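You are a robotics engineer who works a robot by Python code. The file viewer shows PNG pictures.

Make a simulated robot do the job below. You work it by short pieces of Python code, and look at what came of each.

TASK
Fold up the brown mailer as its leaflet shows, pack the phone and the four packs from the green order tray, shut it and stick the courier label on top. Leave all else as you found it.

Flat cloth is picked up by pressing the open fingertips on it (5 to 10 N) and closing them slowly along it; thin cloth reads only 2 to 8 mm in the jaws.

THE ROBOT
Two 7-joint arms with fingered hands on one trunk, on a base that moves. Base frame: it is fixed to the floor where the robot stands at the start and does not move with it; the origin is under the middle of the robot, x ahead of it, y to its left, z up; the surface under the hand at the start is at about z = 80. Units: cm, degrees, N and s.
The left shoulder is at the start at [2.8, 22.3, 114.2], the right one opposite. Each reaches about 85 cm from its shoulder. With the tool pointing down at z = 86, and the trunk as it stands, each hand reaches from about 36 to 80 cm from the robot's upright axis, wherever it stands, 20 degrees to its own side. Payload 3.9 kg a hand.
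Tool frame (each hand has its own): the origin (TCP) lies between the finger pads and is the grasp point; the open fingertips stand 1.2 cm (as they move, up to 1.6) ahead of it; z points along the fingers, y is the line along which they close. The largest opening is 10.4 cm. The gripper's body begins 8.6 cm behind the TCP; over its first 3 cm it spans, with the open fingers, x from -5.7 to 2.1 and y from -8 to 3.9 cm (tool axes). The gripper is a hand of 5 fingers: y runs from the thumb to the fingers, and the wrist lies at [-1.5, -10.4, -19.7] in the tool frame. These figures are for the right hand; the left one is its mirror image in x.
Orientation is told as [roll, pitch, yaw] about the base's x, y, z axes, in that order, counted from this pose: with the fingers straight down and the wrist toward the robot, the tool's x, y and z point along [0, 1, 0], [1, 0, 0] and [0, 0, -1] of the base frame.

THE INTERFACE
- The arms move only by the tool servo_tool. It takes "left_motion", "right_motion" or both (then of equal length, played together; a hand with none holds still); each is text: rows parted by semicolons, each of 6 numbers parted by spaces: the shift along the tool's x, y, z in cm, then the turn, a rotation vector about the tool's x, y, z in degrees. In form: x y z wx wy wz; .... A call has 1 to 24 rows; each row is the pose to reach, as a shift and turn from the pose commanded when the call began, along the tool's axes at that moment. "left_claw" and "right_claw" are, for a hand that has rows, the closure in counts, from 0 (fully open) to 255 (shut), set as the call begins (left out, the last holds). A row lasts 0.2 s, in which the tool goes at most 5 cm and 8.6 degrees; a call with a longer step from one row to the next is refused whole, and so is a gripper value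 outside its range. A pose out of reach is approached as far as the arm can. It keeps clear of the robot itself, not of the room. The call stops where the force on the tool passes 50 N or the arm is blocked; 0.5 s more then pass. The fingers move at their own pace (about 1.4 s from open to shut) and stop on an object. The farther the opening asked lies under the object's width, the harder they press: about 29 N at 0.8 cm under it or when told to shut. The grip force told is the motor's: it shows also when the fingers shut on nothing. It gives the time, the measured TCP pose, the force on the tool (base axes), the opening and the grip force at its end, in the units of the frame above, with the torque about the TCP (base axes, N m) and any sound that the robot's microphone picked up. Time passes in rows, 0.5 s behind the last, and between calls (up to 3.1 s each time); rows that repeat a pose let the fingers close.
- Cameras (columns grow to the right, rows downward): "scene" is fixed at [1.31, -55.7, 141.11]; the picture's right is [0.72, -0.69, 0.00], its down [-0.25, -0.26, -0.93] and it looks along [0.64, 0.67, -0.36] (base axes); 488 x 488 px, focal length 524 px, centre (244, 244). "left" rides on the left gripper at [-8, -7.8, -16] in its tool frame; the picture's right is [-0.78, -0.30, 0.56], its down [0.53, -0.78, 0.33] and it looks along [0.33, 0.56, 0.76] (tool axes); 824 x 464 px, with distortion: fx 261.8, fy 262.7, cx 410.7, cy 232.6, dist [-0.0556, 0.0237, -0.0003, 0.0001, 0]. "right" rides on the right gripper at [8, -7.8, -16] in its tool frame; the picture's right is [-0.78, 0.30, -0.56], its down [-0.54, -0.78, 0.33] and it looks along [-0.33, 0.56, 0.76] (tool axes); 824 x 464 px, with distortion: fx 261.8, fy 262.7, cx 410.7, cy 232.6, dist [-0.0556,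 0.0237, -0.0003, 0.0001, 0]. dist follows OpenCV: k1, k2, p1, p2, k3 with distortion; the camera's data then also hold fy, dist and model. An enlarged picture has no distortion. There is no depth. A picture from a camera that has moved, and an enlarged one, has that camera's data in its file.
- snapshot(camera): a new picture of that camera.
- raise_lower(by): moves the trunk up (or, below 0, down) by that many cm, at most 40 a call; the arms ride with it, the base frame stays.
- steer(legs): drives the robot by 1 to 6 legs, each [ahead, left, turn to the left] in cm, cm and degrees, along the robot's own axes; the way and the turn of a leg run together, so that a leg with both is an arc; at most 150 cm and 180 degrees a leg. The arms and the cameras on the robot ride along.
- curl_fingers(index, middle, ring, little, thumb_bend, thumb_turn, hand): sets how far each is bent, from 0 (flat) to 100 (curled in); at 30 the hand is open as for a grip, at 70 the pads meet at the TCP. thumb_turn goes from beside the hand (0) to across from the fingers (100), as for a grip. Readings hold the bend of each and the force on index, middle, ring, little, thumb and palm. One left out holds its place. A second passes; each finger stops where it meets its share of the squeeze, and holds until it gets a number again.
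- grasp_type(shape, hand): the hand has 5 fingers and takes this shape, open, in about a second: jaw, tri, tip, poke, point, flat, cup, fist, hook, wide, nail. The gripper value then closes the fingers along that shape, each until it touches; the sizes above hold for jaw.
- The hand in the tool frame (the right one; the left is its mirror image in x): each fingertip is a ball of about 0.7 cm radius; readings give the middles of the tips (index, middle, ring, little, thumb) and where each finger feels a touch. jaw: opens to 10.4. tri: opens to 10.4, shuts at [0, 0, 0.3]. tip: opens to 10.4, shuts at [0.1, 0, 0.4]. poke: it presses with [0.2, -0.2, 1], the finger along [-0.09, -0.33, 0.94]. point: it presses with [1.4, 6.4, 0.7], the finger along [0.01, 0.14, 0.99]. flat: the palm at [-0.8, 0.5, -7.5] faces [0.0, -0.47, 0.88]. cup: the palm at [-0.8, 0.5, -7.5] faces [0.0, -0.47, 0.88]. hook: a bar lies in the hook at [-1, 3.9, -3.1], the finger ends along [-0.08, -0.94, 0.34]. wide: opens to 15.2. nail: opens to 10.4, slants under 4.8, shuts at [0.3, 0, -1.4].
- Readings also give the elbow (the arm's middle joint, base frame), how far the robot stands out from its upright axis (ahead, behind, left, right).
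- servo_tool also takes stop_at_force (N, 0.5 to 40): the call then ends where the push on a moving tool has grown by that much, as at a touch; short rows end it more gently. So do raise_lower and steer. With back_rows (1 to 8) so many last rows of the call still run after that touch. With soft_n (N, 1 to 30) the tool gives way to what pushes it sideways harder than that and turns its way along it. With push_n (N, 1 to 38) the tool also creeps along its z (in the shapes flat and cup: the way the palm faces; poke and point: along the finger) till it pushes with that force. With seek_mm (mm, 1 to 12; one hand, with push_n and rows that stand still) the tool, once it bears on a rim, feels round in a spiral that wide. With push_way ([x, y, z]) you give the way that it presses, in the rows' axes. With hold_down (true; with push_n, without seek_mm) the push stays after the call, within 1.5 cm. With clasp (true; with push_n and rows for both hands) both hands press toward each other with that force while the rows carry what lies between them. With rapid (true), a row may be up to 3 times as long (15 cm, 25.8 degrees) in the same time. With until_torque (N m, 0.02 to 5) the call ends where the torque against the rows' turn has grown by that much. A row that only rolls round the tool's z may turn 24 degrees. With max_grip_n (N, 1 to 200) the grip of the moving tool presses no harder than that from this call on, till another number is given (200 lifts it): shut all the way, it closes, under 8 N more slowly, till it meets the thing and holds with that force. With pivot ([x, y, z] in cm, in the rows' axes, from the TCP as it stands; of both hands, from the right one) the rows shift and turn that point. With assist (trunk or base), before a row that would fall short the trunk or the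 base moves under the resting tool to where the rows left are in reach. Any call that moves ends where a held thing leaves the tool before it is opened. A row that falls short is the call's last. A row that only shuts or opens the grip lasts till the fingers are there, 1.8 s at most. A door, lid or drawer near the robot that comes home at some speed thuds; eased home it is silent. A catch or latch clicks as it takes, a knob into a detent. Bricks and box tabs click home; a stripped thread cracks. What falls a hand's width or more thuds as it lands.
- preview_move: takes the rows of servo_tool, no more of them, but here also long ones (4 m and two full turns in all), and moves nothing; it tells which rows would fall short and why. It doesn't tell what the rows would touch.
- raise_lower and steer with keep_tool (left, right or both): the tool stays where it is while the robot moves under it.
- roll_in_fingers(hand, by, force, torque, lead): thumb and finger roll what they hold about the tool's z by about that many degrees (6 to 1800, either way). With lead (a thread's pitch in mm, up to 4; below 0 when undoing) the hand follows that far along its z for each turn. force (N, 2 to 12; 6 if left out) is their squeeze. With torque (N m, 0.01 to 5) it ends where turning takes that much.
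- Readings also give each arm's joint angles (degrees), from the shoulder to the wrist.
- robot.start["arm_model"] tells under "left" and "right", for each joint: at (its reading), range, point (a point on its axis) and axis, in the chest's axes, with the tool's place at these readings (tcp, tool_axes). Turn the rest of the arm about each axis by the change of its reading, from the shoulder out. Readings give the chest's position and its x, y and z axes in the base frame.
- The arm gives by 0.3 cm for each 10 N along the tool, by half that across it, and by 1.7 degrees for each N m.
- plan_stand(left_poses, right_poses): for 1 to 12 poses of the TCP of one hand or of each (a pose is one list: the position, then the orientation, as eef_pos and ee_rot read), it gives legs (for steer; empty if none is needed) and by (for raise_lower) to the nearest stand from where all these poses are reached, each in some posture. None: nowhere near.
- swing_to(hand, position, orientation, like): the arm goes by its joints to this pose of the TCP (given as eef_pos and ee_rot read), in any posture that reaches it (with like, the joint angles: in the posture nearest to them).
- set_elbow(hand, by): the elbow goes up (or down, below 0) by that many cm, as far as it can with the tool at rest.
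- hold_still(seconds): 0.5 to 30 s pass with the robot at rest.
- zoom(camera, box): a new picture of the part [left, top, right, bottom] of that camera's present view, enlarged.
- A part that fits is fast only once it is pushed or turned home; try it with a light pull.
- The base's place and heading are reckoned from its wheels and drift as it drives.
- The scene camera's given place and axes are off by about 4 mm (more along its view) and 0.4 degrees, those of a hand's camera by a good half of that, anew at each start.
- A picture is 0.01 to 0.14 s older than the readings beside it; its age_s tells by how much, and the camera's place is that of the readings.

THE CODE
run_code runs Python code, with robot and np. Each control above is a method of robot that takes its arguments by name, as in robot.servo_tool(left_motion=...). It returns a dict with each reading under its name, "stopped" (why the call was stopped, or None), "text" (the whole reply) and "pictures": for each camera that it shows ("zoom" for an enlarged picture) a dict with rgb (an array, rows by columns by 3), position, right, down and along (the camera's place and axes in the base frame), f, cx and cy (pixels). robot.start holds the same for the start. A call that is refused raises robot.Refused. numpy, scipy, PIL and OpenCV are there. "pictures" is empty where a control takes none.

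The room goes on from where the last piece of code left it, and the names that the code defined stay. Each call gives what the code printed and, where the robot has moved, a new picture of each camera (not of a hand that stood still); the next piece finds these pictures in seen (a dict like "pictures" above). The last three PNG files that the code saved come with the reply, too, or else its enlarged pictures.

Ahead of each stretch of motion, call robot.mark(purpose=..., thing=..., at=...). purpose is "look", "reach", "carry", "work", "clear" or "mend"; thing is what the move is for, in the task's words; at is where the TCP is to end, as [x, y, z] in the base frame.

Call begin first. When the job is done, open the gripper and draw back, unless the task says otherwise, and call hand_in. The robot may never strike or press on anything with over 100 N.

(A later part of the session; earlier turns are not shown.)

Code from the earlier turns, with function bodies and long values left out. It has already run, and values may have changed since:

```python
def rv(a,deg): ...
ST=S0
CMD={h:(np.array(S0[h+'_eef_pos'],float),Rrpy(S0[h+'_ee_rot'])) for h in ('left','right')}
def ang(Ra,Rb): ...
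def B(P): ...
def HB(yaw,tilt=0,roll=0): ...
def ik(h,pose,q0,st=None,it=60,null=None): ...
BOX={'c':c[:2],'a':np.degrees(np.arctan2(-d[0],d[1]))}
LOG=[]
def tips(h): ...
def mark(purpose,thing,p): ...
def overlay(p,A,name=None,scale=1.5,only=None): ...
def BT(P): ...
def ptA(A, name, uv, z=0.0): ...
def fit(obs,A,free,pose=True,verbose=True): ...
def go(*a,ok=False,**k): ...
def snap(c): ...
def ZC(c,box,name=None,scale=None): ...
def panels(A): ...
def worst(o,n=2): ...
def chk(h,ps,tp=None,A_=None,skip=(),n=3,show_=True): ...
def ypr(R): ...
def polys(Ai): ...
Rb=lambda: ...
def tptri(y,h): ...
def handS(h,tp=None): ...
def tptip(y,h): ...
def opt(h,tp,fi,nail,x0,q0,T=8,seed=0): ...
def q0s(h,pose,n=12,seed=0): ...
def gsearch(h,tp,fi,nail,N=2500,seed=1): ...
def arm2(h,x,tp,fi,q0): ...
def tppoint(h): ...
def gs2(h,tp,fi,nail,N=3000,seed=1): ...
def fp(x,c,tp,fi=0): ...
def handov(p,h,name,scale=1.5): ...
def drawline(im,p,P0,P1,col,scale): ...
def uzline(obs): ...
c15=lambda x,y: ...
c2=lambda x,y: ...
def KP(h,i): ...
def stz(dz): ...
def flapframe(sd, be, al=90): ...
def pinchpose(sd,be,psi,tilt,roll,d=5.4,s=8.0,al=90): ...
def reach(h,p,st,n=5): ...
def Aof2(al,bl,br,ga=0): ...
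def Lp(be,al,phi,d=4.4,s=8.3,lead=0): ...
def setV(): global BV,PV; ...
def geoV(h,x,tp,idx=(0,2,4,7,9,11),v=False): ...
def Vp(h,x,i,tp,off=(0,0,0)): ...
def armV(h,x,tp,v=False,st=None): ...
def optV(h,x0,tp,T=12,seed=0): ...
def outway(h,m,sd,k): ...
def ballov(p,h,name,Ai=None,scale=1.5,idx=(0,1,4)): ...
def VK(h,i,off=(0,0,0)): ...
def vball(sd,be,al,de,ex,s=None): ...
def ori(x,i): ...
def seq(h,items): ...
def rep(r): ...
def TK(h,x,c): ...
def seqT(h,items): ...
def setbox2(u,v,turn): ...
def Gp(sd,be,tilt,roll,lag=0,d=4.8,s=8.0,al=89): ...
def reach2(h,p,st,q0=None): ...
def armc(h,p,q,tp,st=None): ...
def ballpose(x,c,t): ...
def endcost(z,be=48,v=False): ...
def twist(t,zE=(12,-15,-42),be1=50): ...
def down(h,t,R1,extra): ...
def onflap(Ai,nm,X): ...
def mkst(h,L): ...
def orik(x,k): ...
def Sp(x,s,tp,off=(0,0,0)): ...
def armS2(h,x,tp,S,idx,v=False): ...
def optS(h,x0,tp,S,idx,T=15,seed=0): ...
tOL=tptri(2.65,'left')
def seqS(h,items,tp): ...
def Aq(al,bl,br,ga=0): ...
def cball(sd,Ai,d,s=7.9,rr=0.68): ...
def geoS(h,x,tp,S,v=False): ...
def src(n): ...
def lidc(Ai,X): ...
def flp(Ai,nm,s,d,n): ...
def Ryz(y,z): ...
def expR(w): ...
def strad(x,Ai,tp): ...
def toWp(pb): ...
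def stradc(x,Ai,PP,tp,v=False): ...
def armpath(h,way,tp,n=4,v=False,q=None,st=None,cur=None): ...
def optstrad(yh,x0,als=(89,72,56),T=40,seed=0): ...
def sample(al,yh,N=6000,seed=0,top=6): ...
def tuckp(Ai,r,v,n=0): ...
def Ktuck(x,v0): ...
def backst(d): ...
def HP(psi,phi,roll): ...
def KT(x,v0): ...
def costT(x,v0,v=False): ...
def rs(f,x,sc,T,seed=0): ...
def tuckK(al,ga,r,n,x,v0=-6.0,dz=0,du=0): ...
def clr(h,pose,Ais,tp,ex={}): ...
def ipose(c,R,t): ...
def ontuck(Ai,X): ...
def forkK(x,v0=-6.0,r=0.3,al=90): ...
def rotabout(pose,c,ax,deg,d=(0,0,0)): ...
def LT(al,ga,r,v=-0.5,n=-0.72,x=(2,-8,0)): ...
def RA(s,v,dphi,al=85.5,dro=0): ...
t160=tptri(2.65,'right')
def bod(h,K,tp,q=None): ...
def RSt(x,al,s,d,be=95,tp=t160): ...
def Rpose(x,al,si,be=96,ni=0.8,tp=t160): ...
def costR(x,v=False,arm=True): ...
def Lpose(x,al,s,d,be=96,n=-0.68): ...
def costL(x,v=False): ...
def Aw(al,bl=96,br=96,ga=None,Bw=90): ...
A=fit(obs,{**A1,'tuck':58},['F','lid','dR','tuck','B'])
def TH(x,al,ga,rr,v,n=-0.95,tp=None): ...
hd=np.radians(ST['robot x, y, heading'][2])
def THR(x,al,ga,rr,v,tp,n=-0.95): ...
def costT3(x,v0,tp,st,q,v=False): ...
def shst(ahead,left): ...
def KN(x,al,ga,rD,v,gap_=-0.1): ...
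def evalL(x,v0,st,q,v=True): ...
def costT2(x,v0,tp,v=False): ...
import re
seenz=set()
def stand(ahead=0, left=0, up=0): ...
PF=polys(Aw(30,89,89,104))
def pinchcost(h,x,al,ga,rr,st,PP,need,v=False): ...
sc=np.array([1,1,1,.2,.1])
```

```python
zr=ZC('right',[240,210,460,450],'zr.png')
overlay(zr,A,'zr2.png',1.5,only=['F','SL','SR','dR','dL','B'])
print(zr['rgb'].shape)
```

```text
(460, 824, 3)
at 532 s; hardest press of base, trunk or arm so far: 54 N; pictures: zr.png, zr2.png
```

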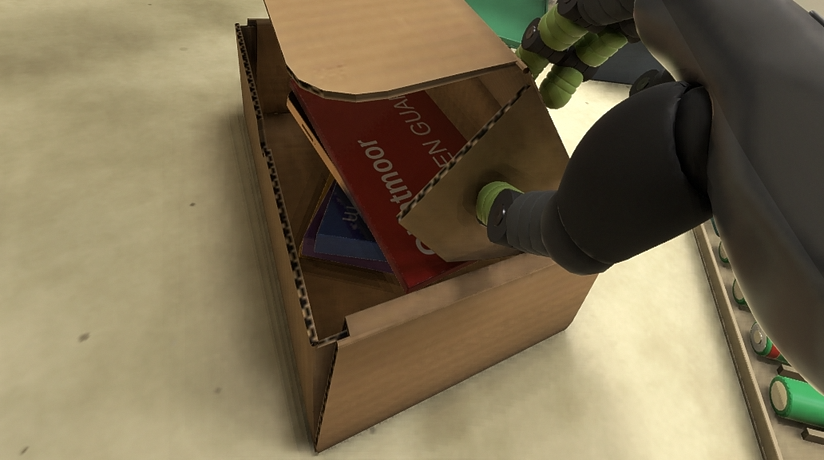

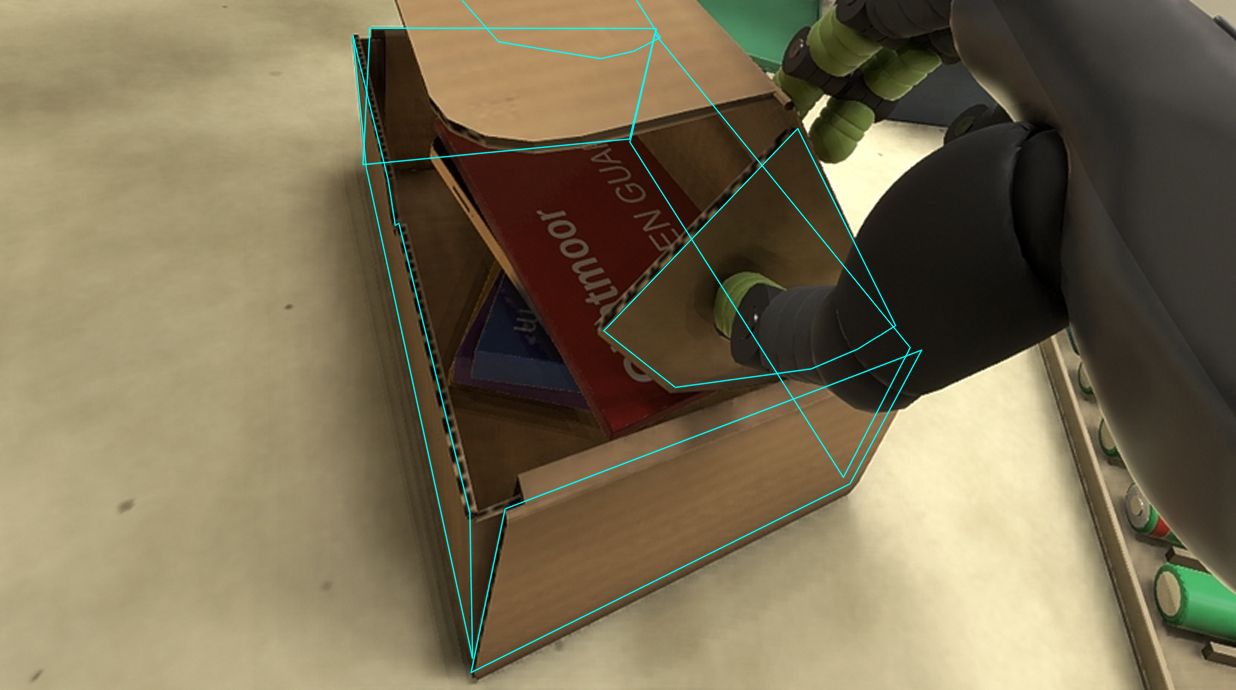

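```python
from scipy.optimize import brentq
def Rpinch(yaw,roll,al,ga,rr,vv,tp,n=-0.95,ni=0.8):
    Ai=Aw(al,89,89,ga);c=tuckp(Ai,rr,vv,n);_,nl=lidc(Ai,c);n0=lidc(Ai,c)[0][0,2]
    f=lambda t:n0+min(((tp[:2]-tp[4])@(Rb().T@HB(yaw,t,roll)).T)@nl)-ni
    t=brentq(f,-50,60,xtol=0.02);K=fp((yaw,t,roll),c,tp,4)
    lc=lidc(Ai,B(K[0]+tp[:2]@K[1].T))[0]
    return K,t,lc
STG=[(35,59,4.4,-1.3),(34,80,4.4,-0.95),(33,104,4.3,-0.95),(29,104,4.2,-0.95),(24,101,4.0,-0.95)]
PPs=[polys(Aw(s[0],91,91,s[1])) for s in STG]
def seqcost(X,vv,hs,v=False):
    tp=tptri(hs,'right');c=0;Ks=[];prevx=None
    for (yaw,roll),(al,ga,rr,n),PP in zip(X,STG,PPs):
        try: K,t,lc=Rpinch(yaw,roll,al,ga,rr,vv,tp,n)
        except ValueError: return 1e6
        j=lc[:,2].argmin()
        if not Ks:
            K0=(K[0]+Rb()@np.array([0,-10.5-vv,0]),K[1]);Ks.append(K0)
        cl=clr('right',K,[PP],tp,{'tuck':{'thumb':0.6},'lid':{'index':0.6,'middle':0.6}})
        c+=sum(8*max(0,0.6-d)**2 for d in cl.values())+2*max(0,5.5-lc[j,0])**2+2*max(0,lc[j,0]-10)**2
        x=np.array([yaw,t,roll])
        if prevx is not None: c+=0.003*((x-prevx)**2).sum()+0.05*((lc[j,:2]-pl_)**2).sum()
        prevx=x;pl_=lc[j,:2];Ks.append(K)
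        if v: print('   ',(al,ga),x.round(1),'idx',lc[0].round(1),'mid',lc[1].round(1),worst(cl,3))
    c+=armpath('right',Ks,tp,v=v)
    return c
SOL={}
for vv,hs in [(-6.5,4.4),(-6.5,3.8),(-5,4.4),(-6.5,5.0)]:
    X,c=rs(lambda X:seqcost(X,vv,hs),np.tile([45,25.],(5,1)),np.array([1,1.]),14);SOL[vv,hs]=X
    print(vv,hs,round(c,1));seqcost(X,vv,hs,True)
```

```text
-6.5 4.4 11.2
    (35, 59) [44.4  3.5 31.5] idx [11.3  0.1  1. ] mid [ 9.9 -1.   0.8] lid/middle 0.4 tuck/index 0.4 dR/ringM 2.6
    (34, 80) [47.2 13.3 30.4] idx [10.2 -0.3  0.9] mid [ 8.8 -1.3  0.8] lid/ringM 0.4 tuck/thumb 0.5 dR/littleM 1.6
    (33, 104) [45.1 14.8 20. ] idx [ 8.5 -0.3  0.8] mid [ 7.1 -1.5  0.9] lid/index 0.4 tuck/thumbM 0.5 dR/ringM 1.9
    (29, 104) [47.7 17.7 26.3] idx [ 8.3 -0.5  0.9] mid [ 6.9 -1.5  0.8] tuck/thumbM 0.2 lid/ringM 0.3 dR/thumbB 1.1
    (24, 101) [47.8 19.7 24.8] idx [ 8.3 -0.6  1. ] mid [ 6.9 -1.6  0.8] tuck/thumbM 0.3 lid/ringM 0.3 F/thumb 0.5
      q [ 119   -6  -84  101 -119   67  -69] e0.0 m16 chest 3.1 bin/elbow 10.2 el [ 14. -47.  29.]
      q [ 119  -12  -85   91 -118   65  -73] e0.0 m11 chest 4.8 bin/elbow 12.4 el [ 13. -44.  28.]
      q [ 119  -12  -89   97 -131   66  -64] e0.0 m11 chest 3.5 bin/elbow 12.4 el [ 13. -44.  28.]
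      q [ 123  -16  -92   93 -127   71  -69] e0.0 m7 chest 2.8 bin/elbow 15.6 el [ 10. -43.  30.]
      q [ 120  -13  -94   98 -135   68  -61] e0.0 m10 chest 3.5 bin/elbow 13.2 el [ 12. -44.  29.]
      q [ 121  -14  -95   98 -137   70  -59] e0.0 m8 chest 2.7 bin/elbow 13.9 el [ 11. -43.  29.]
-6.5 3.8 37.4
    (35, 59) [52.9 12.3 34.3] idx [12.9 -0.6  1. ] mid [11.4 -1.5  0.8] tuck/index 0.2 lid/middle 0.4 dR/littleM 2.3
    (34, 80) [55.8 24.  33.3] idx [11.8 -1.2  0.9] mid [10.2 -2.   0.8] lid/ringM 0.0 tuck/index 0.1 dR/ring 0.9
    (33, 104) [53.7 25.8 22.8] idx [10.3 -1.2  0.8] mid [ 8.8 -2.1  0.9] lid/ringM 0.2 tuck/thumb 0.5 dR/ring 1.0
    (29, 104) [70.6 34.  29.1] idx [11.3 -0.9  0.9] mid [ 9.6 -1.4  0.8] tuck/thumbM -0.1 lid/ringM 0.0 dR/thumbB 0.7
    (24, 101) [56.4 29.4 27.6] idx [ 9.9 -1.4  1. ] mid [ 8.4 -2.3  0.8] lid/ringM -0.1 tuck/thumbM 0.3 F/thumb 0.5
      q [ 118   -4  -86  107 -129   63  -65] e0.0 m19 chest 2.4 bin/elbow 8.7 el [ 15. -48.  28.]
      q [ 118   -9  -86   98 -128   60  -69] e0.0 m13 chest 4.1 bin/elbow 10.7 el [ 14. -45.  28.]
      q [ 116   -9  -91  104 -145   65  -58] e0.0 m13 chest 2.7 bin/elbow 10.2 el [ 14. -45.  27.]
      q [ 121  -13  -94  102 -143   71  -62] e0.0 m10 chest 1.8 bin/elbow 13.3 el [ 12. -44.  29.]
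      q [ 114   -6  -97  106 -160   55  -59] e0.0 m4 chest 5.6 bin/elbow 7.5 el [ 15. -47.  25.]
      q [ 115  -12  -96  105 -153   71  -56] e0.0 m11 chest 2.4 bin/elbow 10.9 el [ 13. -44.  26.]
-5 4.4 11.2
    (35, 59) [42.1  2.2 27.7] idx [11.1  1.4  0.9] mid [9.7 0.3 0.8] lid/middle 0.4 tuck/index 0.6 dR/littleM 3.7
    (34, 80) [47.8 13.4 29.5] idx [10.3  1.3  0.9] mid [8.9 0.2 0.8] lid/ringM 0.4 tuck/thumb 0.5 dR/little 2.5
    (33, 104) [49.3 17.1 18.7] idx [9.  1.5 0.8] mid [7.6 0.4 1. ] lid/index 0.4 tuck/thumbM 0.5 F/thumb 2.2
    (29, 104) [54.  19.8 25.5] idx [9.1 1.5 0.9] mid [7.6 0.6 0.8] tuck/thumbM 0.2 lid/thumbB 0.2 F/thumb 1.4
    (24, 101) [47.4 19.  20.7] idx [8.4 1.1 0.9] mid [ 7.  -0.   0.8] tuck/thumbM 0.3 lid/middle 0.4 F/thumb 0.5
      q [ 121   -8  -84   99 -116   71  -71] e0.0 m14 chest 2.5 bin/elbow 11.8 el [ 13. -46.  30.]
      q [ 120  -16  -84   84 -115   68  -77] e0.0 m6 chest 4.8 bin/elbow 14.9 el [ 11. -42.  29.]
      q [ 120  -14  -90   93 -129   64  -66] e0.0 m9 chest 4.1 bin/elbow 13.5 el [ 12. -43.  28.]
      q [ 123  -17  -93   90 -128   68  -72] e0.0 m5 chest 3.5 bin/elbow 16.2 el [ 10. -42.  30.]
      q [ 119  -13  -94   95 -137   62  -66] e0.0 m9 chest 4.8 bin/elbow 13.1 el [ 12. -44.  28.]
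      q [ 122  -18  -95   92 -133   70  -65] e0.0 m4 chest 2.9 bin/elbow 16.0 el [ 10. -42.  29.]
-6.5 5.0 10.1
    (35, 59) [27.8 -5.9 31. ] idx [ 8.7 -0.7  1.2] mid [ 7.6 -2.   0.8] lid/middle 0.4 tuck/thumb 0.9 dR/ringM 1.8
    (34, 80) [38.6  4.9 26.4] idx [8.4 0.1 0.9] mid [ 7.1 -1.1  0.8] lid/middle 0.4 tuck/thumb 0.5 dR/littleM 2.0
    (33, 104) [52.1 14.3 12.5] idx [8.8 1.4 0.8] mid [7.4 0.4 1.2] tuck/thumbM 0.4 lid/index 0.4 dR/thumbM 2.2
    (29, 104) [56.7 17.4 13. ] idx [9.2 1.7 0.8] mid [7.8 0.7 1.1] tuck/thumbM 0.3 lid/index 0.4 F/thumb 1.4
    (24, 101) [50.7 15.7 13.3] idx [8.2 1.2 0.8] mid [6.8 0.1 1. ] tuck/thumbM 0.2 lid/thumbM 0.4 F/thumb 0.5
      q [ 118   -9  -82   98 -115   77  -62] e0.0 m14 chest 3.1 bin/elbow 10.7 el [ 14. -46.  28.]
      q [ 118  -14  -82   87 -115   74  -66] e0.0 m8 chest 4.8 bin/elbow 13.1 el [ 12. -43.  28.]
      q [ 119  -15  -86   89 -121   72  -70] e0.0 m8 chest 4.2 bin/elbow 13.8 el [ 11. -43.  28.]
      q [ 123  -18  -91   88 -123   69  -83] e0.0 m5 chest 3.6 bin/elbow 16.2 el [ 10. -42.  30.]
      q [ 122  -16  -92   91 -128   66  -82] e0.0 m6 chest 3.8 bin/elbow 15.2 el [ 11. -43.  29.]
      q [ 122  -18  -92   90 -127   71  -78] e0.0 m4 chest 3.2 bin/elbow 16.1 el [ 10. -42.  29.]
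at 532 s; hardest press of base, trunk or arm so far: 54 N; pictures: none, as the robot has not moved
```

```python
print(ST['left_finger forces'],ST['right_finger forces'],onflap(A,'dL',B(tips('left'))[[0]]),onflap(A,'dR',B(tips('right'))[[4]]),lidc(A,B(tips('right'))[:2])[0])
print(ST['right_fingertips'],ypr(Rb().T@CMD['right'][1]) if 0 else '')
hs=4.7;tP=tptri(hs,'right');vv=-7.0
ORI=[(37,27),(39,25),(41,20),(43,20),(44,20)]
KP=[]
for (yaw,roll),(al,ga,rr,n),PP in zip(ORI,STG,PPs):
    K,t,lc=Rpinch(yaw,roll,al,ga,rr,vv,tP,n);KP.append(K)
    cl=clr('right',K,[PP],tP,{'tuck':{'thumb':0.6},'lid':{'index':0.6,'middle':0.6}})
    print((al,ga),yaw,round(t,1),roll,'idx',lc[0].round(1),'mid',lc[1].round(1),worst(cl,4),B(K[0]+K[1]@tP[4]).round(1))
K0=(KP[0][0]+Rb()@np.array([0,-10.4-vv,0]),KP[0][1])
print(worst(clr('right',K0,[PPs[0]],tP),5),lidc(Aw(35),B(K0[0]+tP[:2]@K0[1].T))[0].round(1))
armpath('right',[K0]+KP,tP,v=True)
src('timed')
```

```text
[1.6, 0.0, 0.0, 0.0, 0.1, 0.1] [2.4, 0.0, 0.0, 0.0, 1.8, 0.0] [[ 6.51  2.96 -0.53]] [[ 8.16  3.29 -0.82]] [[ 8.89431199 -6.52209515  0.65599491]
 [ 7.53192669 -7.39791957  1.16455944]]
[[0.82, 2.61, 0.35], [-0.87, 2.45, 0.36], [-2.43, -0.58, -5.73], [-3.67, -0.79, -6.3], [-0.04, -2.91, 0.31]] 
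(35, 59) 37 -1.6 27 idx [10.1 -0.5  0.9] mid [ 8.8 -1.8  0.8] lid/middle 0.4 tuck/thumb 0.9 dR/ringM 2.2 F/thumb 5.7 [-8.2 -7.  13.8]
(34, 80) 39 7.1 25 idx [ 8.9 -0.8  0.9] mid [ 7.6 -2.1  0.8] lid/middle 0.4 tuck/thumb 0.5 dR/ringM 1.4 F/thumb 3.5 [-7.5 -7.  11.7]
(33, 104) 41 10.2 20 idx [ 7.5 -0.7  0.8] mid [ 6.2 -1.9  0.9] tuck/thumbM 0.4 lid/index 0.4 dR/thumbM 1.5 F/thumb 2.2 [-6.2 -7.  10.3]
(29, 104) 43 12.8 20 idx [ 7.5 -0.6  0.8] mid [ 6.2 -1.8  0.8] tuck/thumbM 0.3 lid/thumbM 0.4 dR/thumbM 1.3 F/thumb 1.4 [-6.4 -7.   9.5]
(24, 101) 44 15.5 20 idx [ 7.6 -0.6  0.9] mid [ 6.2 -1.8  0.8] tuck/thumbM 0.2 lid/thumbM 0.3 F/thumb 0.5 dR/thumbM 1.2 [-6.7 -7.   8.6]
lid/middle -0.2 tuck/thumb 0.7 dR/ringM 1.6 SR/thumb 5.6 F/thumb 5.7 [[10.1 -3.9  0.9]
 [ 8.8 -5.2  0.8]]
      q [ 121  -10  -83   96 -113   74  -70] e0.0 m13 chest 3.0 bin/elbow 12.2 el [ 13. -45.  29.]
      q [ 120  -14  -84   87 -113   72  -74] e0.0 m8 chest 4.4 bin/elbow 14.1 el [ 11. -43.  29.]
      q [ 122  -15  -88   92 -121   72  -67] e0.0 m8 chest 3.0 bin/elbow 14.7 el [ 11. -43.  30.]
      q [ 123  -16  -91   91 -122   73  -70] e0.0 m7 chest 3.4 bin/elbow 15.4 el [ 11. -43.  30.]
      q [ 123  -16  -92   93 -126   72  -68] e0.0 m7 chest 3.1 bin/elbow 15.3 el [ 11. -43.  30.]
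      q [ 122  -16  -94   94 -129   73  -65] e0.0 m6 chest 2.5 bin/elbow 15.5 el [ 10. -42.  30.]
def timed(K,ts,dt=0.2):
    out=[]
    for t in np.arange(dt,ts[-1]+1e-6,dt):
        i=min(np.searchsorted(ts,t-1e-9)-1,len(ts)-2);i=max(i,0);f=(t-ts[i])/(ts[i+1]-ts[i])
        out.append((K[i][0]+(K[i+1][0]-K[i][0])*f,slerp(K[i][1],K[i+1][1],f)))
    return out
at 532 s; hardest press of base, trunk or arm so far: 54 N; pictures: none, as the robot has not moved
```

```python
def lidp(al,s,v,n=0.8): return ptA(Aw(al),'lid',(13.55+s,v),-n)
def onlid(x,al,s,v,tp,ni=0.8):
    # index over (s,v); the lower of index / middle rests on the lid
    K=fp(x,lidp(al,s,v,ni),tp,0);lc,nl=lidc(Aw(al),B(K[0]+tp[:2]@K[1].T));return (K[0]+Rb()@nl*(ni-lc[:,2].min()),K[1])
STG=[(35,59,3.3,-1.4),(34,80,4.0,-0.95),(33,104,4.3,-0.95),(29,104,4.2,-0.95),(24,101,4.0,-0.95)]
ORI=[(36,22),(38,22),(40,20),(42,20),(43,20)]
KP=[];XP=[]
for (yaw,roll),(al,ga,rr,n),PP in zip(ORI,STG,PPs):
    K,t,lc=Rpinch(yaw,roll,al,ga,rr,vv,tP,n);KP.append(K);XP.append((yaw,t,roll))
    cl=clr('right',K,[PP],tP,{'tuck':{'thumb':0.6},'lid':{'index':0.6,'middle':0.6}})
    print((al,ga),yaw,round(t,1),roll,'idx',lc[0].round(1),'mid',lc[1].round(1),worst(cl,4),B(K[0]+K[1]@tP[4]).round(1))
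    if len(KP)==1: s1,v1=lc[0,:2]
from scipy.interpolate import PchipInterpolator as PC
kt=[0,0.6,1.6,2.6,3.0,3.8]
kx=np.array([[60,33,22,50,8.9,-6.52,0.66],[57,29,22,45,8.85,-6.5,0.7],[47,12,22,38,8.75,-6.3,0.75],[37,XP[0][1]+1,22,35,s1,-4.6,0.8],[36,XP[0][1],22,35,s1,-3.3,0.8],[36,XP[0][1],22,35,s1,v1,0.8]])
fI=PC(kt,kx);rowsR=[];tps=[]
for t in np.arange(0.2,3.81,0.2):
    x=fI(t);y=min(4.7,2.65+t*3.7);tp=tptri(round(y,2),'right');K=onlid(x[:3],x[3],x[4],x[5],tp,x[6]);rowsR.append(K);tps.append(tp)
    Ai=Aw(x[3],91,90,59.3);cl=clr('right',K,[Ai],tp,{'lid':{'index':0.6,'middle':0.6}})
    print('%.1f'%t,x.round(1),B(K[0]+K[1]@tp[4]).round(1),worst(cl,3))
print(ang(HB(60,33,22),CMD['right'][1]),(onlid((60,33,22),50,8.9,-6.52,t160,0.66)[0]-CMD['right'][0]).round(2))
print(chk('right',rowsR,tps))
```

```text
(35, 59) 36 -8.9 22 idx [ 9.1 -0.4  0.8] mid [ 7.9 -1.7  0.8] lid/middle 0.4 tuck/thumb 1.0 dR/ringM 3.2 F/thumb 6.1 [-7.3 -7.  14.3]
(34, 80) 38 3.7 22 idx [ 8.6 -0.7  0.8] mid [ 7.3 -2.   0.8] lid/middle 0.4 tuck/thumb 0.5 dR/ringM 1.9 F/thumb 3.8 [-7.3 -7.  12. ]
(33, 104) 40 9.8 20 idx [ 7.3 -0.8  0.8] mid [ 6.1 -2.   0.9] tuck/thumbM 0.4 lid/index 0.4 dR/ringM 1.5 F/thumb 2.2 [-6.2 -7.  10.3]
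(29, 104) 42 12.4 20 idx [ 7.4 -0.7  0.8] mid [ 6.1 -1.9  0.8] tuck/thumbM 0.3 lid/thumbM 0.4 dR/thumbM 1.3 F/thumb 1.4 [-6.4 -7.   9.5]
(24, 101) 43 15.2 20 idx [ 7.4 -0.7  0.9] mid [ 6.1 -2.   0.8] tuck/thumbM 0.3 lid/thumbM 0.3 F/thumb 0.5 dR/thumbM 1.3 [-6.7 -7.   8.6]
0.2 [59.2 32.1 22.  48.3  8.9 -6.5  0.7] [ -2.4 -11.3  10.8] lid/index 0.3 dR/thumb 0.5 tuck/indexM 2.2
0.4 [58.2 30.7 22.  46.6  8.9 -6.5  0.7] [ -3.6 -12.3  10.1] lid/index 0.3 dR/thumb 1.5 SR/thumb 2.0
0.6 [57.  29.  22.  45.   8.8 -6.5  0.7] [ -4.6 -13.    9.6] lid/index 0.3 dR/middle 1.6 tuck/indexM 2.0
0.8 [55.4 26.6 22.  43.4  8.8 -6.5  0.7] [ -4.9 -13.1   9.7] lid/index 0.3 dR/middle 1.6 tuck/indexM 2.2
1.0 [53.5 23.4 22.  41.8  8.8 -6.5  0.7] [ -5.3 -13.1  10. ] lid/index 0.3 dR/middle 1.6 tuck/indexM 2.3
1.2 [51.3 19.7 22.  40.3  8.8 -6.4  0.7] [ -5.6 -13.2  10.4] lid/index 0.4 dR/middle 1.5 tuck/indexM 2.4
1.4 [49.1 15.8 22.  39.   8.8 -6.4  0.7] [ -5.9 -13.2  10.8] lid/index 0.4 dR/middle 1.5 tuck/index 2.5
1.6 [47.  12.  22.  38.   8.8 -6.3  0.8] [ -6.2 -13.2  11.2] lid/index 0.4 dR/middle 1.5 tuck/index 2.6
1.8 [44.8  7.7 22.  37.2  8.8 -6.2  0.8] [ -6.5 -13.   11.8] lid/index 0.4 dR/middle 1.6 tuck/index 2.6
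2.0 [42.4  2.8 22.  36.3  8.9 -5.9  0.8] [ -6.7 -12.8  12.6] lid/index 0.4 dR/middle 1.8 tuck/thumb 2.5
2.2 [40.1 -2.  22.  35.7  9.  -5.5  0.8] [ -7.  -12.3  13.3] lid/index 0.4 tuck/thumb 2.0 dR/middle 2.1
2.4 [38.2 -5.9 22.  35.2  9.1 -5.1  0.8] [ -7.1 -11.8  13.9] lid/index 0.4 tuck/thumb 1.7 dR/ringM 2.5
2.6 [37.  -7.9 22.  35.   9.1 -4.6  0.8] [ -7.2 -11.3  14.2] lid/index 0.4 tuck/thumb 1.3 dR/ringM 2.4
2.8 [36.3 -8.5 22.  35.   9.1 -4.   0.8] [ -7.2 -10.6  14.3] lid/middle 0.4 tuck/thumb 0.9 dR/ringM 2.3
3.0 [36.  -8.9 22.  35.   9.1 -3.3  0.8] [-7.3 -9.9 14.3] lid/middle 0.4 tuck/thumb 0.5 dR/ringM 2.2
3.2 [36.  -8.9 22.  35.   9.1 -2.6  0.8] [-7.3 -9.2 14.3] tuck/thumb 0.4 lid/middle 0.4 dR/ringM 2.2
3.4 [36.  -8.9 22.  35.   9.1 -1.9  0.8] [-7.3 -8.5 14.3] tuck/thumb 0.4 lid/middle 0.4 dR/ringM 2.4
3.6 [36.  -8.9 22.  35.   9.1 -1.2  0.8] [-7.3 -7.8 14.3] tuck/thumb 0.4 lid/middle 0.4 dR/ringM 2.7
3.8 [36.  -8.9 22.  35.   9.1 -0.4  0.8] [-7.3 -7.  14.3] tuck/thumb 0.4 lid/middle 0.4 dR/ringM 3.2
0.5455672382080214 [-0.2   0.03 -0.04]
  chk right l [124 -16 -85  78 -99  71 -85] e0.0 sw -102 el [ 34 -32 111] bin/elbow 7.8 counter/elbow 14.9 btray/littleM 15.3
  chk right m [ 120  -17  -81   78 -104   75  -86] e0.0 sw -96 el [ 34 -32 109] bin/elbow 7.4 counter/elbow 14.5 btray/littleM 15.3
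(np.True_, np.float64(7.357985536940769))
at 532 s; hardest press of base, trunk or arm so far: 54 N; pictures: scene
```

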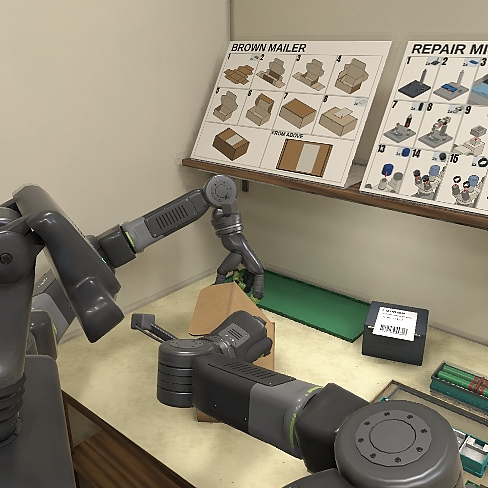

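```python
kx=np.array([[60,33,22,50,8.9,-6.52,0.66],[57,29,22,45,8.75,-6.5,0.7],[47,10,22,38,8.5,-6.3,0.75],[37,-11.5,22,35,8.7,-4.6,0.8],[36,-12,22,35,8.8,-3.3,0.8],[36,-10.5,22,35,9.0,v1,0.8]])
fI=PC(kt,kx);rowsR=[];tps=[]
for t in np.arange(0.2,3.81,0.2):
    x=fI(t);y=min(4.7,2.65+t*3.7);tp=tptri(round(y,2),'right');K=onlid(x[:3],x[3],x[4],x[5],tp,x[6]);rowsR.append(K);tps.append(tp)
L0=CMD['left'];rowsL=[(L0[0]+Rb()@np.array([0,0.5*min(1,(i+1)/9),0]),L0[1]) for i in range(len(rowsR))]
ok,c=chk('right',rowsR,tps);ok2,c2=chk('left',rowsL,tOL)
assert ok and ok2 and c>2 and c2>2
mark('work','brown mailer lid',rowsR[-1][0])
r=go(left=rowsL,right=rowsR,right_claw=59,ok=True);rep(r);print(r['stopped'],ST['left_finger forces'],ST['right_finger forces'])
pl=snap('left');pr=snap('right');A1=Aw(35,91,90,59.3)
ballov(pl,['left','right'],'l.png',A1);ballov(pr,['left','right'],'r.png',A1)
```

```text
chk right l [124 -16 -85  76 -97  71 -87] e0.0 sw -102 el [ 34 -32 111] bin/elbow 7.8 counter/elbow 14.9 btray/littleM 15.2
  chk right m [ 120  -17  -81   76 -101   74  -88] e0.0 sw -97 el [ 34 -32 109] bin/elbow 7.3 counter/elbow 14.4 btray/littleM 15.2
  chk left l [ 113   68  -79   73  108 -100   -2] e0.0 sw 76 el [ 43  32 102] lwall/elbow 4.2 shelf/wrist 4.4 table/elbow 13.7
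  chk left m [ 105   67  -67   73  104 -103   -1] e0.0 sw 70 el [ 43  32 101] shelf/wrist 4.4 lwall/elbow 4.4 table/elbow 13.5
  [left off [ 0.22 -0.03 -0.17] 0.3 deg]
  [right off [-0.27  0.16  0.06] 0.2 deg]
t 536.1 stopped=None
 L box[-2.41 11.55 11.49] rot[-20.8, 24.3, -43.5] F[3.8, 2.2, 0.7] T[0.02, -0.03, 0.11] open 3.89 grip 0.1 ff[3.3, 0.0, 0.1, 0.0, 0.0, 0.0]
    q[ 105   66  -67   72  103 -103   -1] elbow[43.39, 31.3, 100.9]
 R box[-3.69 -4.18 14.  ] rot[22.5, 9.9, -7.2] F[-5.2, -2.8, 2.2] T[0.0, -0.12, 0.05] open 8.00 grip 0.0 ff[1.1, 0.1, 0.1, 0.0, 6.2, 0.1]
    q[125 -16 -86  76 -95  70 -87] elbow[33.39, -32.46, 111.36]
 extra {'left_touch': [[-1.3, 2.73, 0.72], None, None, None, None], 'right_touch': [[1.08, 4.59, 1.02], None, None, None, [0.31, -4.77, -1.2]], "left joints allow a turn about the tool's z of": [40.0, -120.0], "right joints allow a turn about the tool's z of": [0.0, -60.0], 'hardest press of base, trunk or arm so far': '54 N', 'stops so far': 1}
[[-0.74, 2.75, 0.45], [0.87, 2.58, 0.41], [2.53, -0.72, -5.53], [3.57, -0.83, -6.13], [0.02, -2.87, 0.29]] [[0.92, 4.73, 0.38], [-0.93, 4.73, 0.4], [-2.44, -0.72, -5.51], [-3.66, -0.84, -6.26], [-0.12, -5.11, 0.22]]
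[[ 0.08 10.86 10.21]
 [-5.13 11.29 12.42]] [[-0.77 -0.42 13.19]
 [-7.56 -7.46 14.63]] [[-1.3, 2.73, 0.72], None, None, None, None] [[1.08, 4.59, 1.02], None, None, None, [0.31, -4.77, -1.2]]
mean F box [0.96 4.28 0.7 ] [-1.47 -5.72  2.2 ]
None [3.3, 0.0, 0.1, 0.0, 0.0, 0.0] [1.1, 0.1, 0.1, 0.0, 6.2, 0.1]
at 536 s; hardest press of base, trunk or arm so far: 54 N; pictures: scene, right, left, l.png, r.png
```

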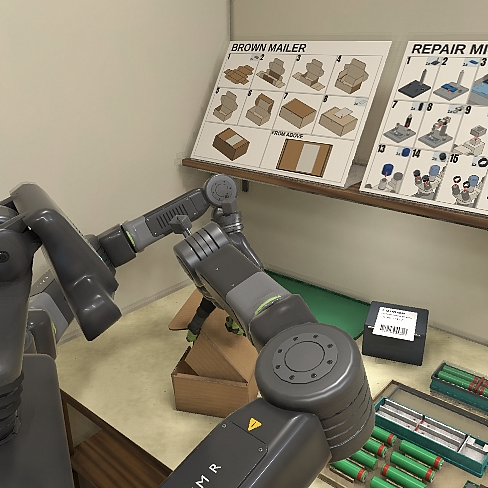

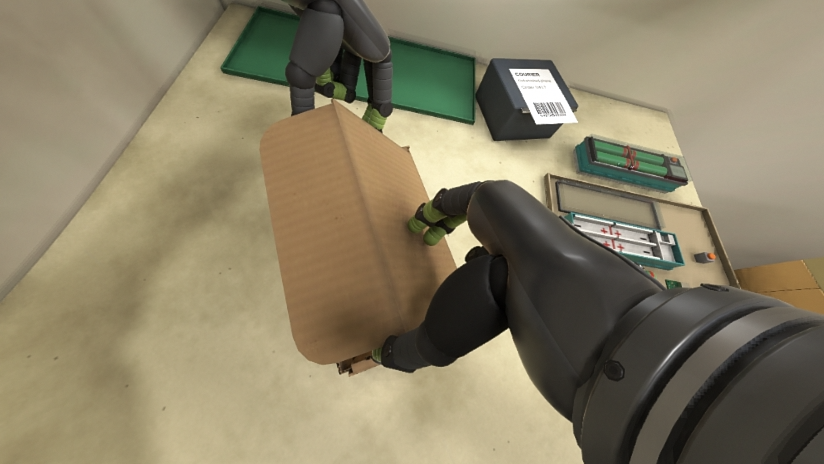

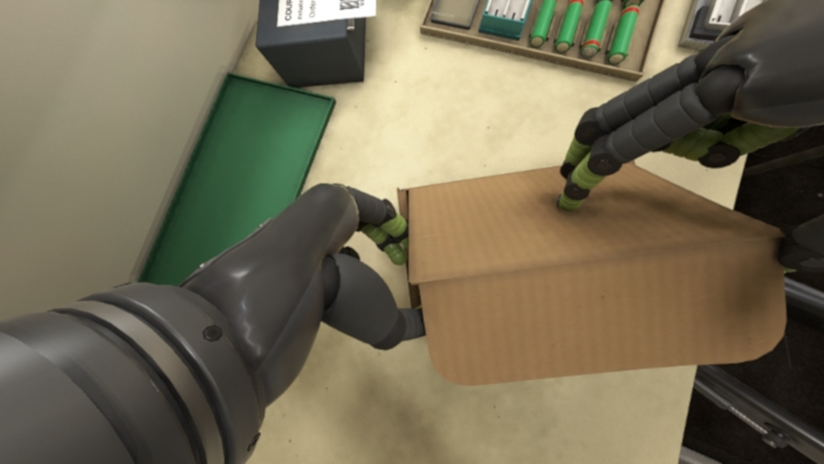

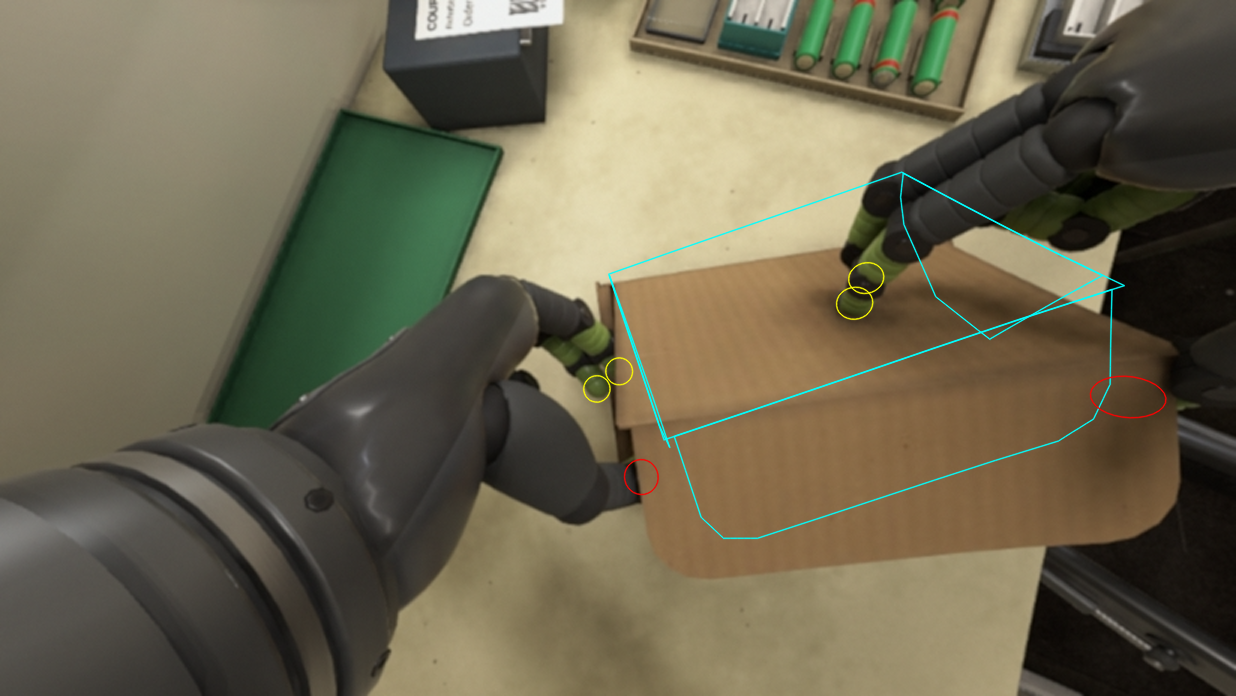

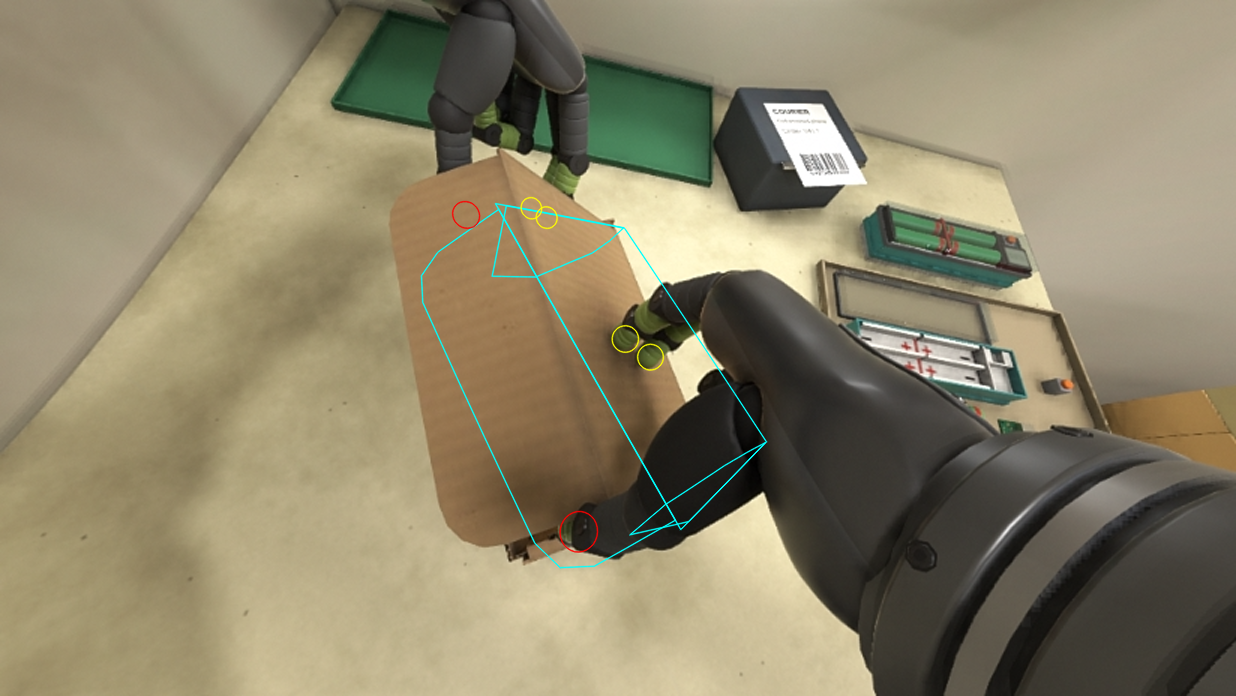

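```python
zl=ZC('left',[380,130,820,400],'zl.png');zr=ZC('right',[230,70,500,400],'zr.png');zs=ZC('scene',[150,270,300,420],'zs.png')
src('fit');print(zl['rgb'].shape,zr['rgb'].shape,zs['rgb'].shape)
print(panels({})['tuck'],panels({})['dR'],panels({})['lid'])
```

```text
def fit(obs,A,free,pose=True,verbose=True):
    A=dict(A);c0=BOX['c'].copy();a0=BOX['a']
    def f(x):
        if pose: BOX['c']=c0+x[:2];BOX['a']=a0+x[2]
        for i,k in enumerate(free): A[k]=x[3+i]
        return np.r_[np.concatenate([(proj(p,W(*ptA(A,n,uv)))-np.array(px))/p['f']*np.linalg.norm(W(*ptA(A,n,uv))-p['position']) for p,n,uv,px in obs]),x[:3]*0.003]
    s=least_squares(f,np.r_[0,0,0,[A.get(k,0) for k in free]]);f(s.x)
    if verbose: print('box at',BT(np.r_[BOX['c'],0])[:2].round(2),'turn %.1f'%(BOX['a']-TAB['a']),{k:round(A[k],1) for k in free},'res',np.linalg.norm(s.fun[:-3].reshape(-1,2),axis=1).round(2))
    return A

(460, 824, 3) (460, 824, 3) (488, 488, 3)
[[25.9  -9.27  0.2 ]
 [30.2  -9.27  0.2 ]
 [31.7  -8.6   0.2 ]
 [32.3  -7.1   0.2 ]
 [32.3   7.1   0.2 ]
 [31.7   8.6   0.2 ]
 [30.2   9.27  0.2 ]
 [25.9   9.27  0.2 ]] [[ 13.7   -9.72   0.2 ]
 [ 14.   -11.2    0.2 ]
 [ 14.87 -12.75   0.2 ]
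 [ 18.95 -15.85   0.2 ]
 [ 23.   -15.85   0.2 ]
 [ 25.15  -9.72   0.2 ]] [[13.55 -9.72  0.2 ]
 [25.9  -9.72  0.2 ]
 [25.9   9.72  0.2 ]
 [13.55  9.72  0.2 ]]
at 536 s; hardest press of base, trunk or arm so far: 54 N; pictures: zl.png, zr.png, zs.png
```

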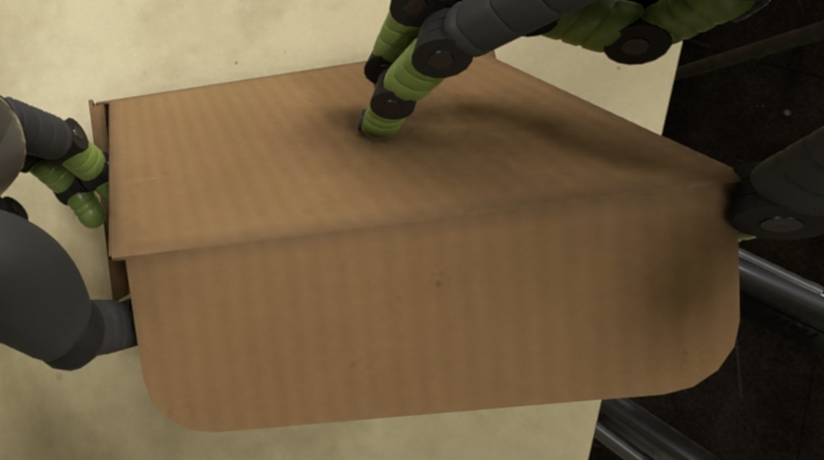

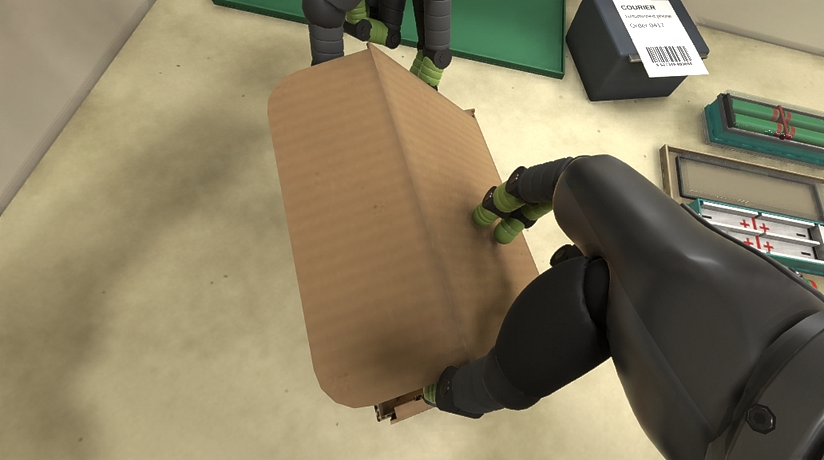

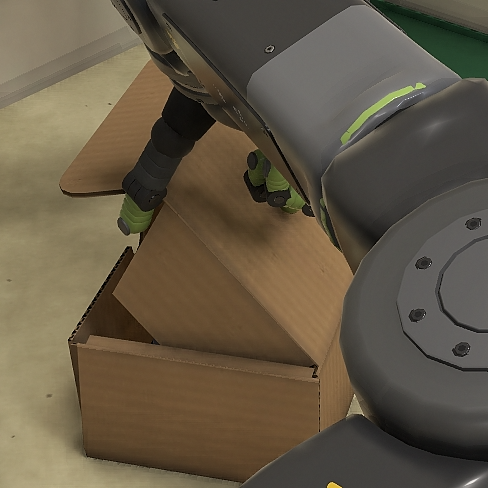

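```python
obs=[(zl,'lid',(13.55,9.72),(110,101)),(zl,'lid',(25.9,9.72),(110,258)),(zl,'lid',(25.9,-9.72),(740,178)),(zl,'tuck',(32.3,7.1),(207,432)),(zl,'tuck',(32.3,-7.1),(660,394)),
(zr,'lid',(25.9,9.72),(368,42)),(zr,'lid',(13.55,9.72),(466,112)),(zr,'tuck',(32.3,7.1),(267,104)),(zr,'tuck',(32.3,-7.1),(313,371)),(zr,'F',(-13.45,-10.5),(380,420)),
(zs,'SR',(-6.55,-17.95),(78,346)),(zs,'SR',(6.55,-17.95),(319,382)),(zs,'SR',(-6.55,-10.8),(85,457)),(zs,'dR',(23,-15.85),(113,293)),(zs,'dR',(18.95,-15.85),(158,345))]
BOXprev={'c':BOX['c'].copy(),'a':BOX['a']}
A=fit(obs,A,['lid','tuck','dR']);print('alpha',180-A['B']-A['lid'])
overlay(zl,A,'zl.png',1.2);overlay(zr,A,'zr.png',1.2);overlay(zs,A,'zs.png',1.5)
print(B(tips('left')).round(2),B(tips('right')).round(2),lidc(A,B(tips('right'))[[0,1,4]])[0].round(2),ontuck(A,B(tips('right'))[[4]]),onflap(A,'dL',B(tips('left'))[[0,4]]))
```

```text
box at [ 6.43 -6.37] turn -63.0 {'lid': np.float64(41.7), 'tuck': np.float64(59.2), 'dR': np.float64(85.8)} res [0.43 0.24 0.02 0.2  0.23 0.12 0.91 0.3  0.25 0.11 0.4  0.42 0.43 0.05
 0.37]
alpha 47.66718299173673
[[ 7.300e-01  9.580e+00  1.021e+01]
 [-1.000e-02  1.096e+01  9.800e+00]
 [-1.840e+00  1.427e+01  1.568e+01]
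 [-2.160e+00  1.541e+01  1.590e+01]
 [-4.470e+00  9.050e+00  1.242e+01]] [[ 1.94 -1.66 13.19]
 [ 3.18 -2.84 12.47]
 [ 3.12 -8.66 18.22]
 [ 4.16 -9.62 18.46]
 [-3.46 -9.83 14.63]] [[ 7.33 -1.66  0.7 ]
 [ 5.97 -2.84  1.13]
 [12.04 -9.83 -2.32]] [[ 1.83 -9.83  1.46]] [[ 5.950e+00  2.210e+00 -1.000e-02]
 [ 1.108e+01  4.600e+00  3.500e-01]]
at 536 s; hardest press of base, trunk or arm so far: 54 N; pictures: zl.png, zr.png, zs.png
```

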